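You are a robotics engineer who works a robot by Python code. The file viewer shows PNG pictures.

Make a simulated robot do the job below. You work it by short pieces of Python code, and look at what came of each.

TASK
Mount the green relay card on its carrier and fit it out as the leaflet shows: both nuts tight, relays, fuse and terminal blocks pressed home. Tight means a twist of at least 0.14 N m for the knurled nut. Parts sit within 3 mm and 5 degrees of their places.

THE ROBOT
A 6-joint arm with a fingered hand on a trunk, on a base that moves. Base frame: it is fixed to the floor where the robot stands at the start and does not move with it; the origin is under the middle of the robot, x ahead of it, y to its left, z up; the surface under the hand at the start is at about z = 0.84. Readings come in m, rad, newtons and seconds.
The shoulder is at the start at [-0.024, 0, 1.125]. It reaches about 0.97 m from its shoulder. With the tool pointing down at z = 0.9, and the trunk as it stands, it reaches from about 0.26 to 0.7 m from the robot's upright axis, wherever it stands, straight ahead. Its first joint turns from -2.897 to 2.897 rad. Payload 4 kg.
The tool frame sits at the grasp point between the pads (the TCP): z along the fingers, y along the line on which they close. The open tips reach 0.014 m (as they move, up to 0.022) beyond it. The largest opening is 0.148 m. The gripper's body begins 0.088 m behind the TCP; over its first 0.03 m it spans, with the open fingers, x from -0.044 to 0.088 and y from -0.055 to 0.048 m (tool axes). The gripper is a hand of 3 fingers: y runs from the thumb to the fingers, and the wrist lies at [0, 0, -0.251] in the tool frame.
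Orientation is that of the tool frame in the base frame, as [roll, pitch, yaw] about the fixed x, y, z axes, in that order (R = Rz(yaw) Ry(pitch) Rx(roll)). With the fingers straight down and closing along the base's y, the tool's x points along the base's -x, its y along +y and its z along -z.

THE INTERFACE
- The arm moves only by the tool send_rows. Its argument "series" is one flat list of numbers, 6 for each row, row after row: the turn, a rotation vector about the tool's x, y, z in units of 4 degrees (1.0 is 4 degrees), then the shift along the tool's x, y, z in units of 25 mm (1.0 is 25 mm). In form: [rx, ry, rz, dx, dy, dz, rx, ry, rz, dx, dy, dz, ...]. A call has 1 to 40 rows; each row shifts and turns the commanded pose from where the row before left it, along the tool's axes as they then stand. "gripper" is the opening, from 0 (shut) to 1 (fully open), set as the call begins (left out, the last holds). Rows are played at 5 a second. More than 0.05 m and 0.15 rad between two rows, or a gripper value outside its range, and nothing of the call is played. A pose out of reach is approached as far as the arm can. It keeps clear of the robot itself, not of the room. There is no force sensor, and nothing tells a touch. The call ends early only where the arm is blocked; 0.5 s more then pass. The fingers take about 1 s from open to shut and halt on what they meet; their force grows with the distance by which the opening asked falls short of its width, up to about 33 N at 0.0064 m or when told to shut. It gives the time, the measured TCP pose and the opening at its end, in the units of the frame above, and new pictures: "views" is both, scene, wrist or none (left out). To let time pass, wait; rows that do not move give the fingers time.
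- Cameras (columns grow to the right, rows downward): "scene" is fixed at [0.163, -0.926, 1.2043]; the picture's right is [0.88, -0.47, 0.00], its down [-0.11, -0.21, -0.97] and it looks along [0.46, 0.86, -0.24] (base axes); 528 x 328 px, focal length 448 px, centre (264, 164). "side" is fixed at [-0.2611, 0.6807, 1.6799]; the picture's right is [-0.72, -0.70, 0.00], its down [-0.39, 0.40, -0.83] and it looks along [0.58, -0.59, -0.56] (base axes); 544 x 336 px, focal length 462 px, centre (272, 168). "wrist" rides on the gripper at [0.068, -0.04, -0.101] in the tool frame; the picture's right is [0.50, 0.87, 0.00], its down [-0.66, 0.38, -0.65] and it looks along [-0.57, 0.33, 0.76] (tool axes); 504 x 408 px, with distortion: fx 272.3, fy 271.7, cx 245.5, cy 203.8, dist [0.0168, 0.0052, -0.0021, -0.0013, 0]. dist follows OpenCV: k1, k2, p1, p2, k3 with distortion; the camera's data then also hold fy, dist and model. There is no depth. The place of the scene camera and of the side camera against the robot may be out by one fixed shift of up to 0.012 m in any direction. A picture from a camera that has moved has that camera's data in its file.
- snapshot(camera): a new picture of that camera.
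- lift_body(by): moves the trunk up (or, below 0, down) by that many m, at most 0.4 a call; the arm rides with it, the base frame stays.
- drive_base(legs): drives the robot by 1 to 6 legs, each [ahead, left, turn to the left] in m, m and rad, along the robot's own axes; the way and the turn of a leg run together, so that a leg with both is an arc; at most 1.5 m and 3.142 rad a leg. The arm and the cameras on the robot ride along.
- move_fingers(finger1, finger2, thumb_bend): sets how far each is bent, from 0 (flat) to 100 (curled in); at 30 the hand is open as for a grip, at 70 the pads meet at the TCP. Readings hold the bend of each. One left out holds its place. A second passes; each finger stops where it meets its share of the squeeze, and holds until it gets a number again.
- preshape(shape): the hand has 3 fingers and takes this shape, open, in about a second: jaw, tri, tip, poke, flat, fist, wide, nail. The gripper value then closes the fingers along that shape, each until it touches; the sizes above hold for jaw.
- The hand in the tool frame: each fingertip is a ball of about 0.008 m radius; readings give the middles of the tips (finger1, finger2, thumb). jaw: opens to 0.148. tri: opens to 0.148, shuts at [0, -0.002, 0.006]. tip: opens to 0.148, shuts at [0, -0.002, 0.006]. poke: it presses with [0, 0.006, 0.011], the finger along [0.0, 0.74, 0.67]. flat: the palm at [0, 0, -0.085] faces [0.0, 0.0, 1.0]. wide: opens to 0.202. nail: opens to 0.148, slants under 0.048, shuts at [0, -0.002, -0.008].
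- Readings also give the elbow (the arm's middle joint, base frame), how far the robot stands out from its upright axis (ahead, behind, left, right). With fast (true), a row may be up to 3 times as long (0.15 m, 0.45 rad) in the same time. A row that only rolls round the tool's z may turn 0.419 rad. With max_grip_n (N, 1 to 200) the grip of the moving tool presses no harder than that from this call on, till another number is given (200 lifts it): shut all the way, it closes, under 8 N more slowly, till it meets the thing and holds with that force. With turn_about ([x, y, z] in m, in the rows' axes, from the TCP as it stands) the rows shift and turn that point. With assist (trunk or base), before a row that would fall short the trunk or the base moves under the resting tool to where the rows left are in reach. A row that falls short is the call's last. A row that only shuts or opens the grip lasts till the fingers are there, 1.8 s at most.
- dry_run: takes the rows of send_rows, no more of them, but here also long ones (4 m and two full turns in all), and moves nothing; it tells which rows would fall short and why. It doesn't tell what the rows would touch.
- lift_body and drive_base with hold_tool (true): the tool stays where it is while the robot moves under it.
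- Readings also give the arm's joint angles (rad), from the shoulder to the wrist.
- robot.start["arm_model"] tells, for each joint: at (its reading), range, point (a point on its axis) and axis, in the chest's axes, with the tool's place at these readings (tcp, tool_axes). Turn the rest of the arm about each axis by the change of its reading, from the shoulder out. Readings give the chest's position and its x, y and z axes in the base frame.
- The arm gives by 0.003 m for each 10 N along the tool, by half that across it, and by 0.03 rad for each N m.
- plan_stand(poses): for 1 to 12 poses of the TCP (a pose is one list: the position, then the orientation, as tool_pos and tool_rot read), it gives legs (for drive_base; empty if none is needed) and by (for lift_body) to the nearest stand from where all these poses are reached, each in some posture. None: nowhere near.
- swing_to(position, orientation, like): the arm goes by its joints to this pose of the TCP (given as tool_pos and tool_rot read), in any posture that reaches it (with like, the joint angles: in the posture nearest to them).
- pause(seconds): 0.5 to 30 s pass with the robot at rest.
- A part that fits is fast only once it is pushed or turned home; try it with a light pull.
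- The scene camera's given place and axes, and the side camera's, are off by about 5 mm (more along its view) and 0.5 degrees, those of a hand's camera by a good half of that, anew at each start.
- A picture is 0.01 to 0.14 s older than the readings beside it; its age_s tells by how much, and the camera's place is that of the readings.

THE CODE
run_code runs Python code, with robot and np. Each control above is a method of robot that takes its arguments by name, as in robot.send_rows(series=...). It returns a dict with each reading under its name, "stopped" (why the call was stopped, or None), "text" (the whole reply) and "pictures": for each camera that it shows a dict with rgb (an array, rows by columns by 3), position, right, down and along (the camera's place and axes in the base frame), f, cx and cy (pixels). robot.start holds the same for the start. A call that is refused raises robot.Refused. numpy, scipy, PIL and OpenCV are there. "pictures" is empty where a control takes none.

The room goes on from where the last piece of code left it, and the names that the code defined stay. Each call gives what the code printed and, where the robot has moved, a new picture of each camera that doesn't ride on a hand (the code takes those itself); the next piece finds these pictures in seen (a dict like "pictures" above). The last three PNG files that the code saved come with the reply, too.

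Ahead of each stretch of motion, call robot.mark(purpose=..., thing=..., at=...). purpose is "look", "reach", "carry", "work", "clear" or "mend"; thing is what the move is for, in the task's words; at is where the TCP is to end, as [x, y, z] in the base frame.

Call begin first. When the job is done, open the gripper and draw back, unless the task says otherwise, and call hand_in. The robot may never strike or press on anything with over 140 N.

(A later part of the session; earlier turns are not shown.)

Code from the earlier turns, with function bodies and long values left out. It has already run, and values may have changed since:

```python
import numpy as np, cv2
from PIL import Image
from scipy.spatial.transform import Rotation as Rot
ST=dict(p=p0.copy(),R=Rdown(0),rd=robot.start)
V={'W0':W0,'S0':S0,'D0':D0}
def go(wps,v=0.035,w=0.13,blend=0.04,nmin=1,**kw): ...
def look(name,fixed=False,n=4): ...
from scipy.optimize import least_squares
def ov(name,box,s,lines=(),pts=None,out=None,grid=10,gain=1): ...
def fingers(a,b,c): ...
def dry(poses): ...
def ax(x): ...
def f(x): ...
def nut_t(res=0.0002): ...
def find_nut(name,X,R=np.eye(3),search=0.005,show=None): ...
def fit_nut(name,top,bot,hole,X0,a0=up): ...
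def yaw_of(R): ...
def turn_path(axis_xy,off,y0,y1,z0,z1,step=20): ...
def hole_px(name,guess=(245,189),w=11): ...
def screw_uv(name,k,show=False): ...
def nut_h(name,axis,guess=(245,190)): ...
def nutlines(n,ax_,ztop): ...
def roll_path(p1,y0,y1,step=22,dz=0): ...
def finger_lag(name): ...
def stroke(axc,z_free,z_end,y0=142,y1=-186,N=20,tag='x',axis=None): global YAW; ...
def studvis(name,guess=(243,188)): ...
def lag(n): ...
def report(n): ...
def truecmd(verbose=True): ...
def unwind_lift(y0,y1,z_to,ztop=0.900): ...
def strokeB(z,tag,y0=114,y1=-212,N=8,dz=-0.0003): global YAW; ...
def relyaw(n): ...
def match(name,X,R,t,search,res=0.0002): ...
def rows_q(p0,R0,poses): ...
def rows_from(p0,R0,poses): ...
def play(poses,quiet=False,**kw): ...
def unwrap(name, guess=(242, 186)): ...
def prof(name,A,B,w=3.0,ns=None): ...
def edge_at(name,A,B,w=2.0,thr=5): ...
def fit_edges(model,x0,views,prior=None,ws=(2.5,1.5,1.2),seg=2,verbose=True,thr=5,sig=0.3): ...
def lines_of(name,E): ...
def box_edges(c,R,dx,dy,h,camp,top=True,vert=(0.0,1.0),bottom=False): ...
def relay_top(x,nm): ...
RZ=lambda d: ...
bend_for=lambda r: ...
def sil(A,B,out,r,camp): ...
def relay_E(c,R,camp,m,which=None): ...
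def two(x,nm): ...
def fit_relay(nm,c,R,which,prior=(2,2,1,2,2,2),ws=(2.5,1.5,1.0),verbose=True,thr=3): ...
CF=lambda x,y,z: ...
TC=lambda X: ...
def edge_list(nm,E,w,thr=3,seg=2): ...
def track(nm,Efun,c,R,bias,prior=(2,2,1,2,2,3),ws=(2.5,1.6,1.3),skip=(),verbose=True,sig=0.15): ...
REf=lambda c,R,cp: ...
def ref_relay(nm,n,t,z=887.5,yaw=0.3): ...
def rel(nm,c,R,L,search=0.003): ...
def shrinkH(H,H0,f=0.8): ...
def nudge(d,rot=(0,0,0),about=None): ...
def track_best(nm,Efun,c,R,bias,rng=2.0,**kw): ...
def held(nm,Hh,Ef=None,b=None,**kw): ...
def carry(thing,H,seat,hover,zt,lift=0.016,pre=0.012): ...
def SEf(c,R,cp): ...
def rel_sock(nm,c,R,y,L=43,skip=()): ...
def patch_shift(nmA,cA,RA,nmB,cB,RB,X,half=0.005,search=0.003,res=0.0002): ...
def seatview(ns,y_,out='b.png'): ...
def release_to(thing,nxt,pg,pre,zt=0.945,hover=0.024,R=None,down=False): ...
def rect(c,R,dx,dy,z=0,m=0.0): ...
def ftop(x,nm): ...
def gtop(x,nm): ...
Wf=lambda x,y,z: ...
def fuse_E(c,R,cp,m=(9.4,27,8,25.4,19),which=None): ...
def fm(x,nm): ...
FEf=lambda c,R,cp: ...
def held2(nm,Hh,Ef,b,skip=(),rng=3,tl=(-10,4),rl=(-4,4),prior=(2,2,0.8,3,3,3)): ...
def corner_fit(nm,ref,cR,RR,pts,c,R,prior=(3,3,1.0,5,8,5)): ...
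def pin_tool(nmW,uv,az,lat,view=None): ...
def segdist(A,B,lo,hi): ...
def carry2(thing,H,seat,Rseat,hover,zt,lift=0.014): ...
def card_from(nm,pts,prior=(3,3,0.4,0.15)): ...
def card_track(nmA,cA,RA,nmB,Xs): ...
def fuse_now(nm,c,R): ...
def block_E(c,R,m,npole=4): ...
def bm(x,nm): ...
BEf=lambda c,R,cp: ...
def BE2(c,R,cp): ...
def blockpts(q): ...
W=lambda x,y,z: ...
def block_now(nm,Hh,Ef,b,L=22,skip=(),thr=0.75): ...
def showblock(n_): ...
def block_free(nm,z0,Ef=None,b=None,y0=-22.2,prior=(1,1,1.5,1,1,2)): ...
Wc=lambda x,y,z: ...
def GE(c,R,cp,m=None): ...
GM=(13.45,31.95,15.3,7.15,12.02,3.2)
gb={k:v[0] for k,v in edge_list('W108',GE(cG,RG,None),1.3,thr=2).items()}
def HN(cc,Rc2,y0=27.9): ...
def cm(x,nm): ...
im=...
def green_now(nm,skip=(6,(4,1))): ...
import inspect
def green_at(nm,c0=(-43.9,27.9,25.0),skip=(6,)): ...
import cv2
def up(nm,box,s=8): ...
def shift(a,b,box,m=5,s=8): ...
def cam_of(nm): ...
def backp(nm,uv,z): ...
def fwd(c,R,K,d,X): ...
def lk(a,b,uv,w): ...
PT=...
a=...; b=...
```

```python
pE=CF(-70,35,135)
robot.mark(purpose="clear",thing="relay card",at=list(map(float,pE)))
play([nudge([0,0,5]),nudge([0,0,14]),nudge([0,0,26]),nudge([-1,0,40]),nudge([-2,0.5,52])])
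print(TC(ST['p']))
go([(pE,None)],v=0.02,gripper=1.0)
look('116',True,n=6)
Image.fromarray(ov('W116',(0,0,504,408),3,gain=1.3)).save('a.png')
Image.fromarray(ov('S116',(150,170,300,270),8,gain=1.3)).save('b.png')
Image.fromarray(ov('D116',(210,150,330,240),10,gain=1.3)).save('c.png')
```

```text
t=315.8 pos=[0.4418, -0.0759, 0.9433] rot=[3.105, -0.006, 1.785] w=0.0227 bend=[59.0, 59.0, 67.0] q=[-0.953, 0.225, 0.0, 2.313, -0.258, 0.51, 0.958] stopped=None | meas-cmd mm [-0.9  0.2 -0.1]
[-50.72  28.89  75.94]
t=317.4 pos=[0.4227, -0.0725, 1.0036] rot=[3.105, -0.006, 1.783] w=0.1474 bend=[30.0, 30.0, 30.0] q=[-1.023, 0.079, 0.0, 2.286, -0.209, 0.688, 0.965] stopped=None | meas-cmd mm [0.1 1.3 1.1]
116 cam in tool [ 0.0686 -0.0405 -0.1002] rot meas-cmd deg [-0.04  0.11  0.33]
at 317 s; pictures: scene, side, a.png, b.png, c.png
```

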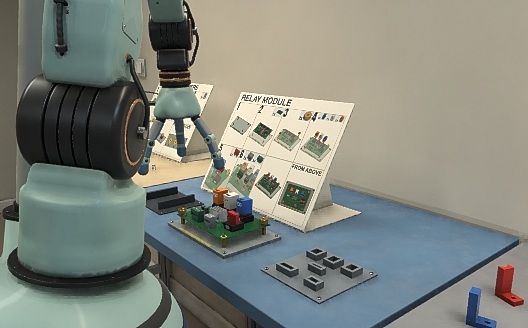

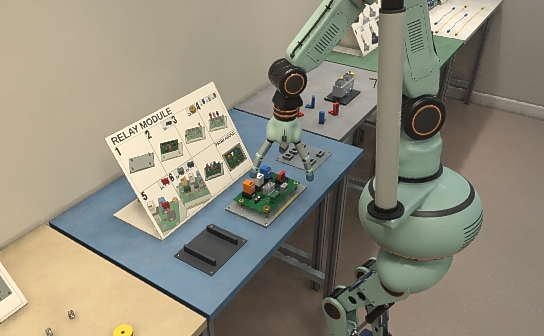

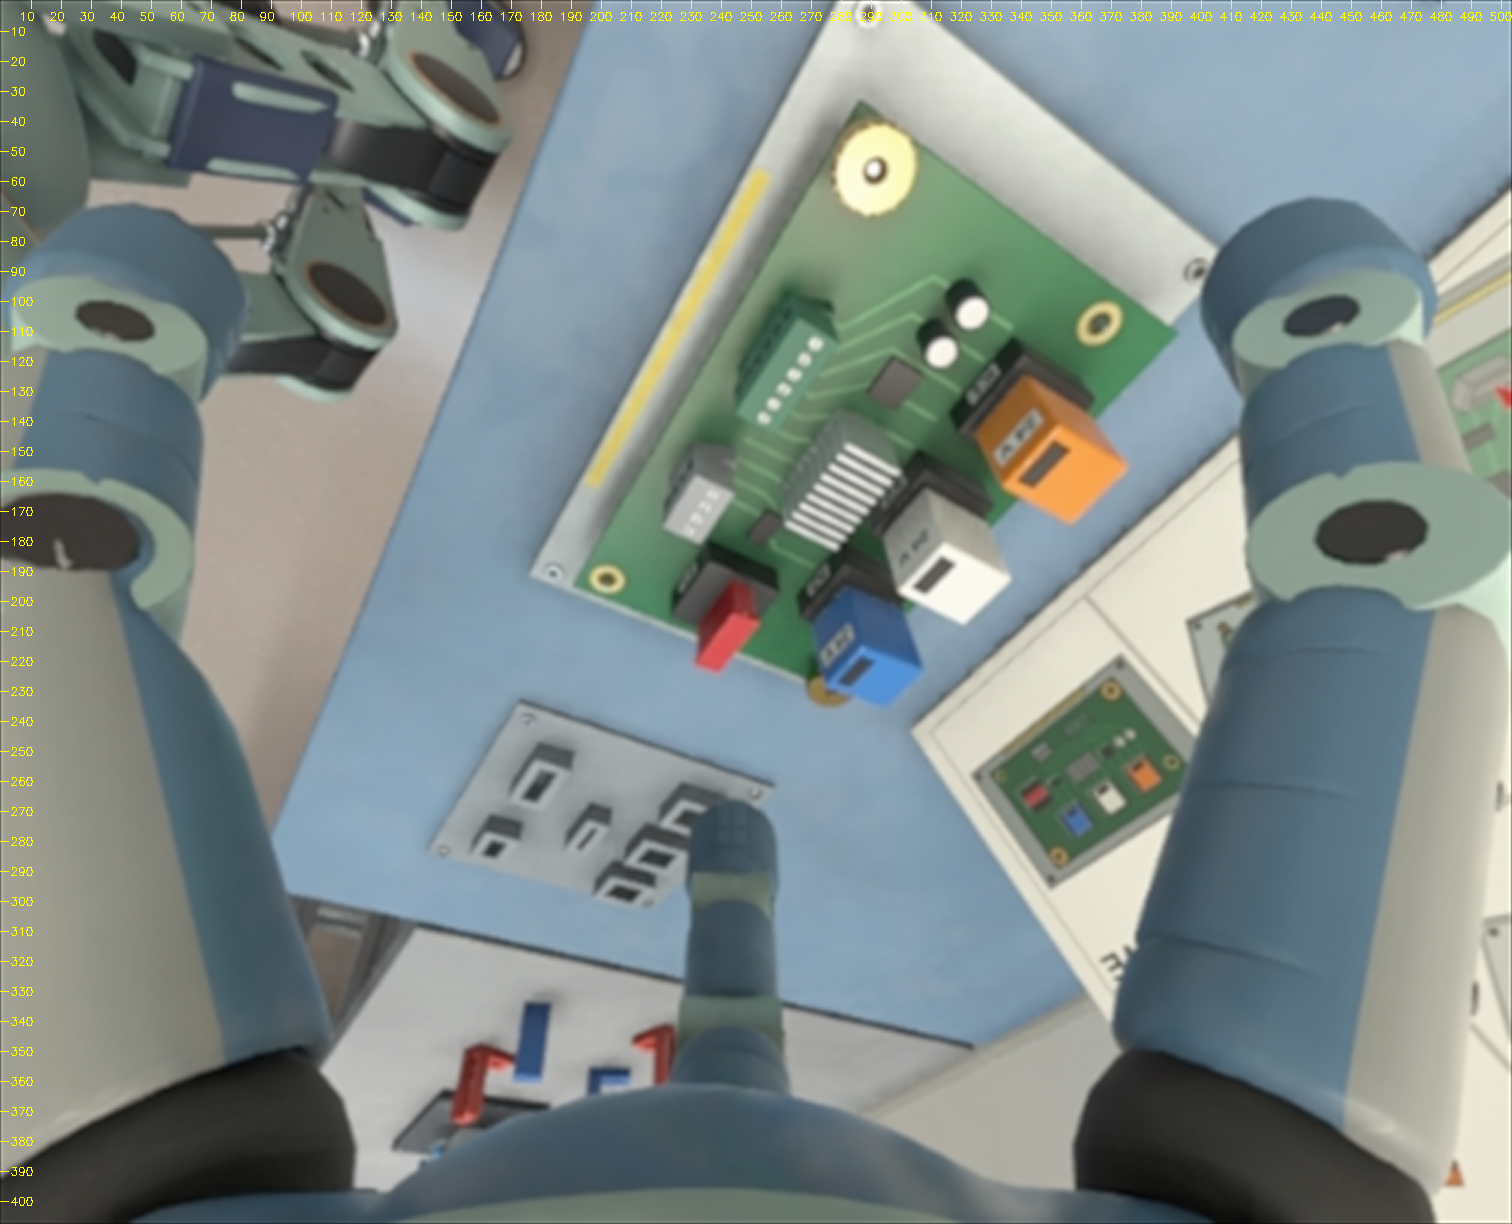

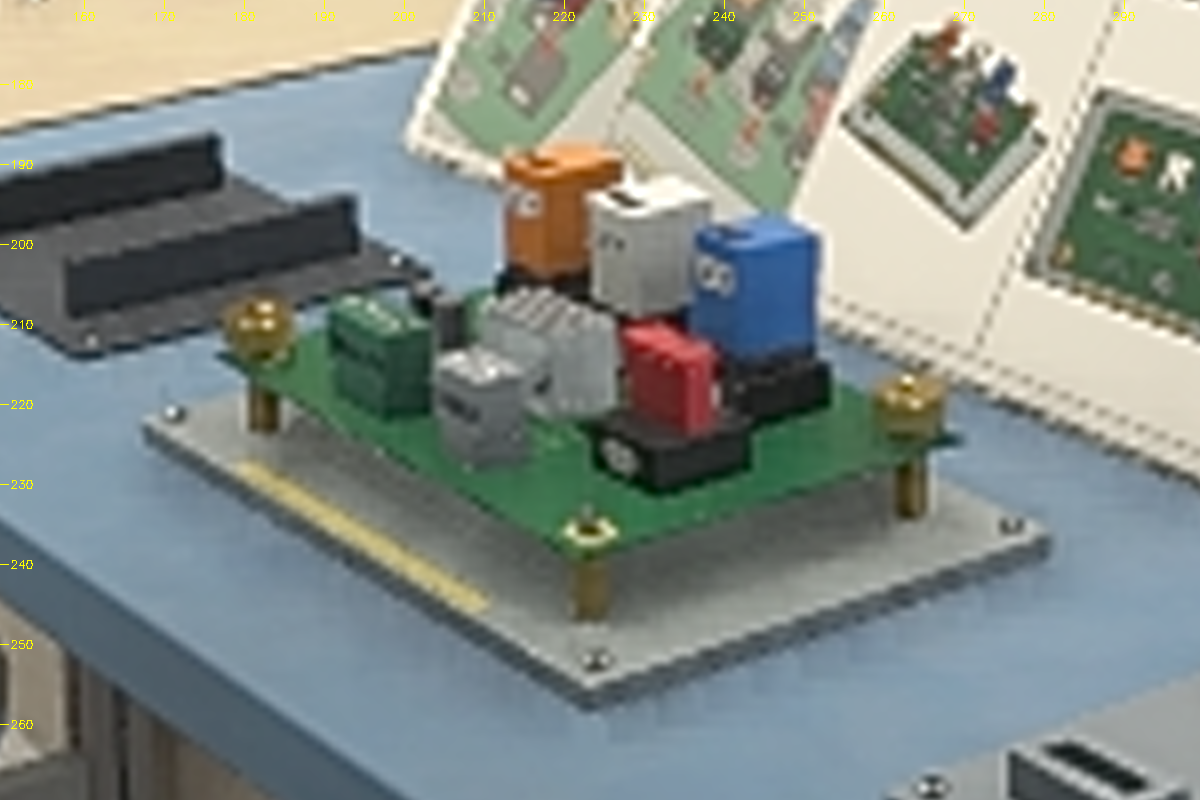

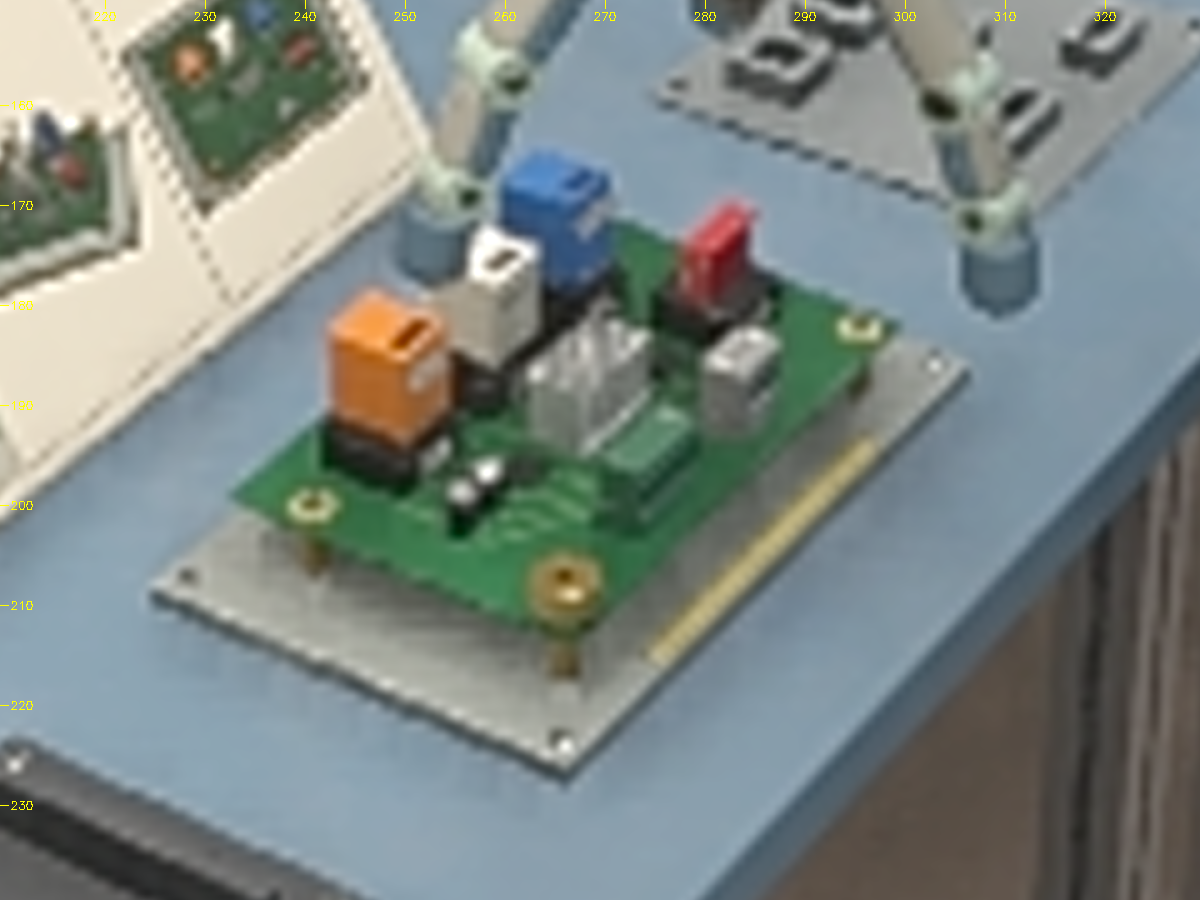

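```python
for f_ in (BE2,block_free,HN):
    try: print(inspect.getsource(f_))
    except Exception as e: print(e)
print(GM)
im=np.clip(np.asarray(V['W116']['f32'],np.float32),0,255)
def warp(q,W_=900,H_=640):
    M=cv2.getPerspectiveTransform(np.float32(q),np.float32([[0,H_],[W_,H_],[W_,0],[0,0]]))
    return np.clip(cv2.warpPerspective(im,M,(W_,H_),flags=cv2.INTER_CUBIC)*1.3,0,255).astype(np.uint8)
a=warp([(374,217.5),(323.5,258),(350,296),(405,257)])
b=warp([(284,-8),(176,191),(278,232),(410,85)])
Image.fromarray(np.hstack([a,b])).save('a.png')
Image.fromarray(ov('W116',(210,90,300,200),12,gain=1.4)).save('b.png')
```

```text
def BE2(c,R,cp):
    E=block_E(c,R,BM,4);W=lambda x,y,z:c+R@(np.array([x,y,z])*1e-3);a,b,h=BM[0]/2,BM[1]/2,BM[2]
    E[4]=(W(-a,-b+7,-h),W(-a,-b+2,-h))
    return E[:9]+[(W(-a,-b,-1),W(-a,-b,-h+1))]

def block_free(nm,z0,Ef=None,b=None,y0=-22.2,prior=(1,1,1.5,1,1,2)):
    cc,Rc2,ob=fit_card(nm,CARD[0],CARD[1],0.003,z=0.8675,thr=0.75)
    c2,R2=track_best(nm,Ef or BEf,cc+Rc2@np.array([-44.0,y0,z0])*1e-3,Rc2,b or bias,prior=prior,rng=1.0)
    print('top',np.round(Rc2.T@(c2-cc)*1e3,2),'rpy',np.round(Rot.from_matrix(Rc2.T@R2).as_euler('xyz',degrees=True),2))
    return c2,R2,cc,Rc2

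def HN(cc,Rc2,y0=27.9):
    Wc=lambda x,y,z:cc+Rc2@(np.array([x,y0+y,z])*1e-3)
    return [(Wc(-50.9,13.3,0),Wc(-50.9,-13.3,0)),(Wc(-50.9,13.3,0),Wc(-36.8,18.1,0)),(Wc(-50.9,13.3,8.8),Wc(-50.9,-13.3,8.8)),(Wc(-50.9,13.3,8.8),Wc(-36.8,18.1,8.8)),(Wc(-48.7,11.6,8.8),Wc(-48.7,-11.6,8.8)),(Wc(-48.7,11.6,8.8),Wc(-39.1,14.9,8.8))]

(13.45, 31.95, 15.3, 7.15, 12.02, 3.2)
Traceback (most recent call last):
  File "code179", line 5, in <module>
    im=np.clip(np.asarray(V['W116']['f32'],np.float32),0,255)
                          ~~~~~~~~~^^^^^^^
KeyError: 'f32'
at 317 s; pictures: none, as the robot has not moved
```

```python
im=np.clip(np.asarray(V['W116']['rgb'],np.float32),0,255)
def warp(q,W_=900,H_=640):
    M=cv2.getPerspectiveTransform(np.float32(q),np.float32([[0,H_],[W_,H_],[W_,0],[0,0]]))
    return np.clip(cv2.warpPerspective(im,M,(W_,H_),flags=cv2.INTER_CUBIC)*1.3,0,255).astype(np.uint8)
a=warp([(374,217.5),(323.5,258),(350,296),(405,257)])
b=warp([(284,-8),(176,191),(278,232),(410,85)])
Image.fromarray(np.hstack([a,b])).save('a.png')
nm='W116'
cg,Rg,cc,Rc2=block_free(nm,24.8)
cn,Rn,_,_=block_free(nm,25.0,Ef=GE,b=gb,y0=28.0)
L=lines_of(nm,GE(cn,Rn,None)+BEf(cg,Rg,None))
Image.fromarray(np.hstack([ov(nm,(210,90,290,190),10,gain=1.4),ov(nm,(210,90,290,190),10,lines=L,gain=1.4)])).save('b.png')
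```

```text
W116 card [ 0.4994 -0.0938  0.8679] rpy [-0.01  0.   11.06] sd [0.3 0.1 0.4 1.  1.  2.2] ['hFR', 'hBL', 'cap1', 'cap2'] rms 0.07
W116 shift mm/deg [ 0.03  0.39  0.84 -2.78  1.12 -0.63] sd [0.39 0.68 1.15 0.86 0.72 0.61] n 35 med res 0.24 big [((4, 1), -1.08), ((5, 0), -0.87), ((5, 1), -1.31), ((8, 0), -1.18), ((8, 1), -0.83), ((11, 1), -0.43), ((12, 0), 1.17), ((12, 1), 1.19), ((16, 0), -1.31), ((16, 1), -0.8), ((17, 0), -1.29), ((17, 1), 0.56), ((19, 0), -0.5), ((20, 0), 0.54), ((20, 1), 0.71)]
top [-44.58 -21.74  25.29] rpy [-2.79  1.1  -0.66]
W116 card [ 0.4994 -0.0938  0.8679] rpy [-0.01  0.   11.06] sd [0.3 0.1 0.4 1.  1.  2.2] ['hFR', 'hBL', 'cap1', 'cap2'] rms 0.07
W116 shift mm/deg [ 0.6  -0.52 -0.98  0.06 -0.38 -1.04] sd [0.42 0.37 1.11 0.7  1.05 1.36] n 12 med res 0.14 big [((0, 0), 1.07), ((5, 0), 1.01), ((5, 1), -0.52), ((6, 1), -0.4)]
top [-44.01  27.55  23.67] rpy [ 0.06 -0.38 -1.04]
at 317 s; pictures: a.png, b.png
```

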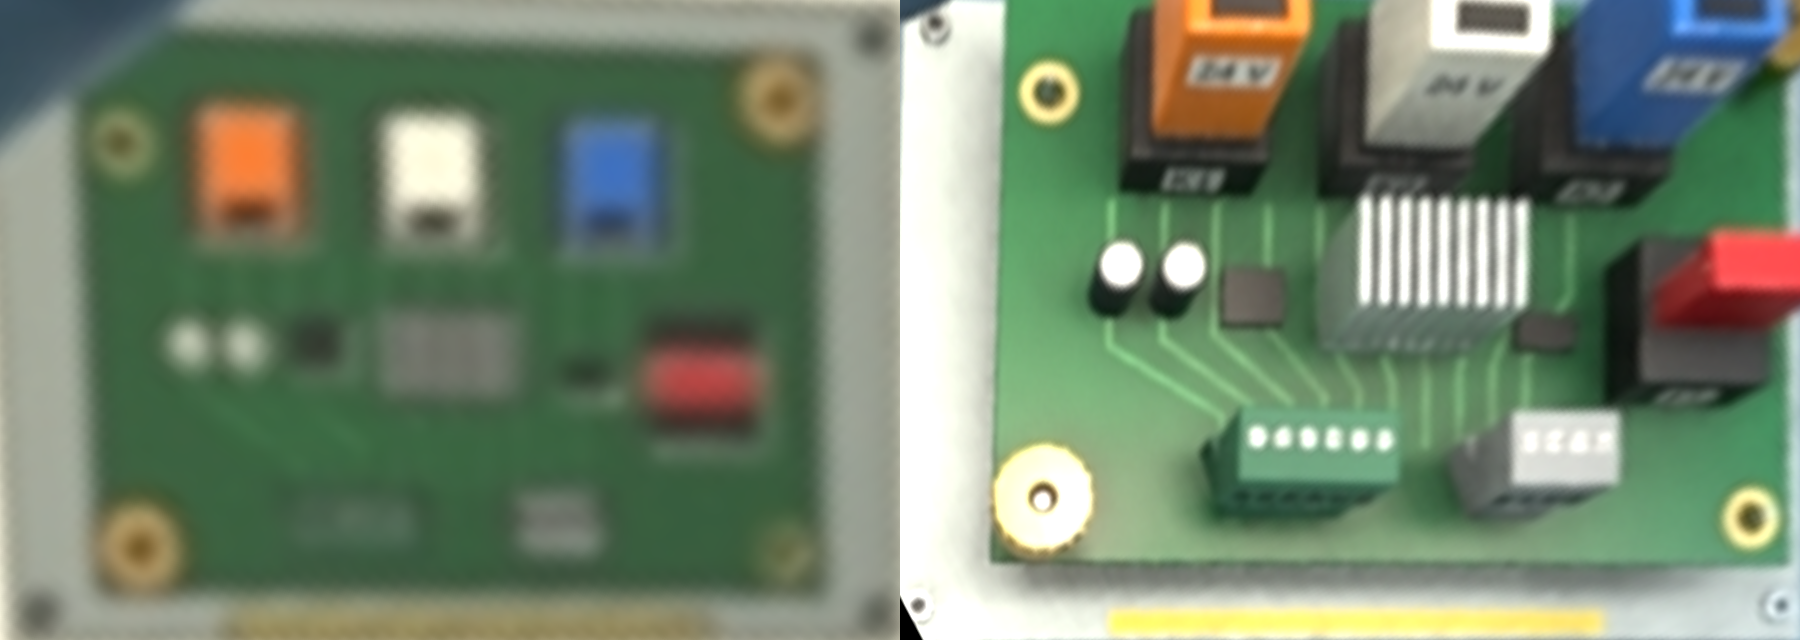

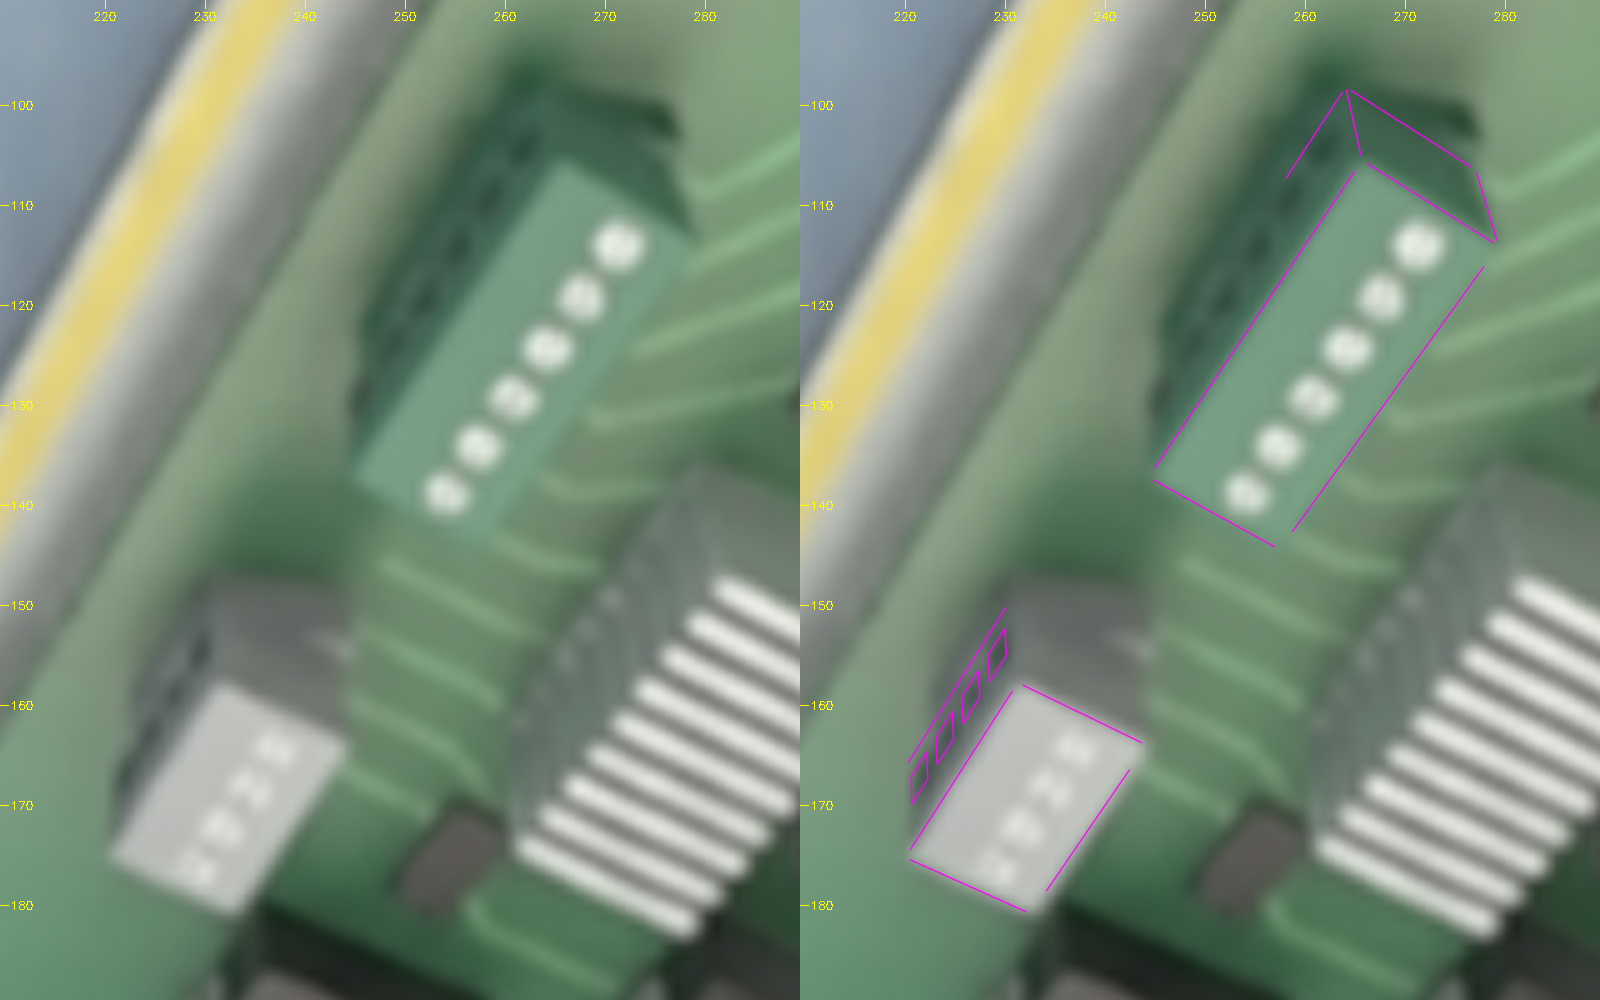

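Request:
hand_in()

```text
Handed in.
```

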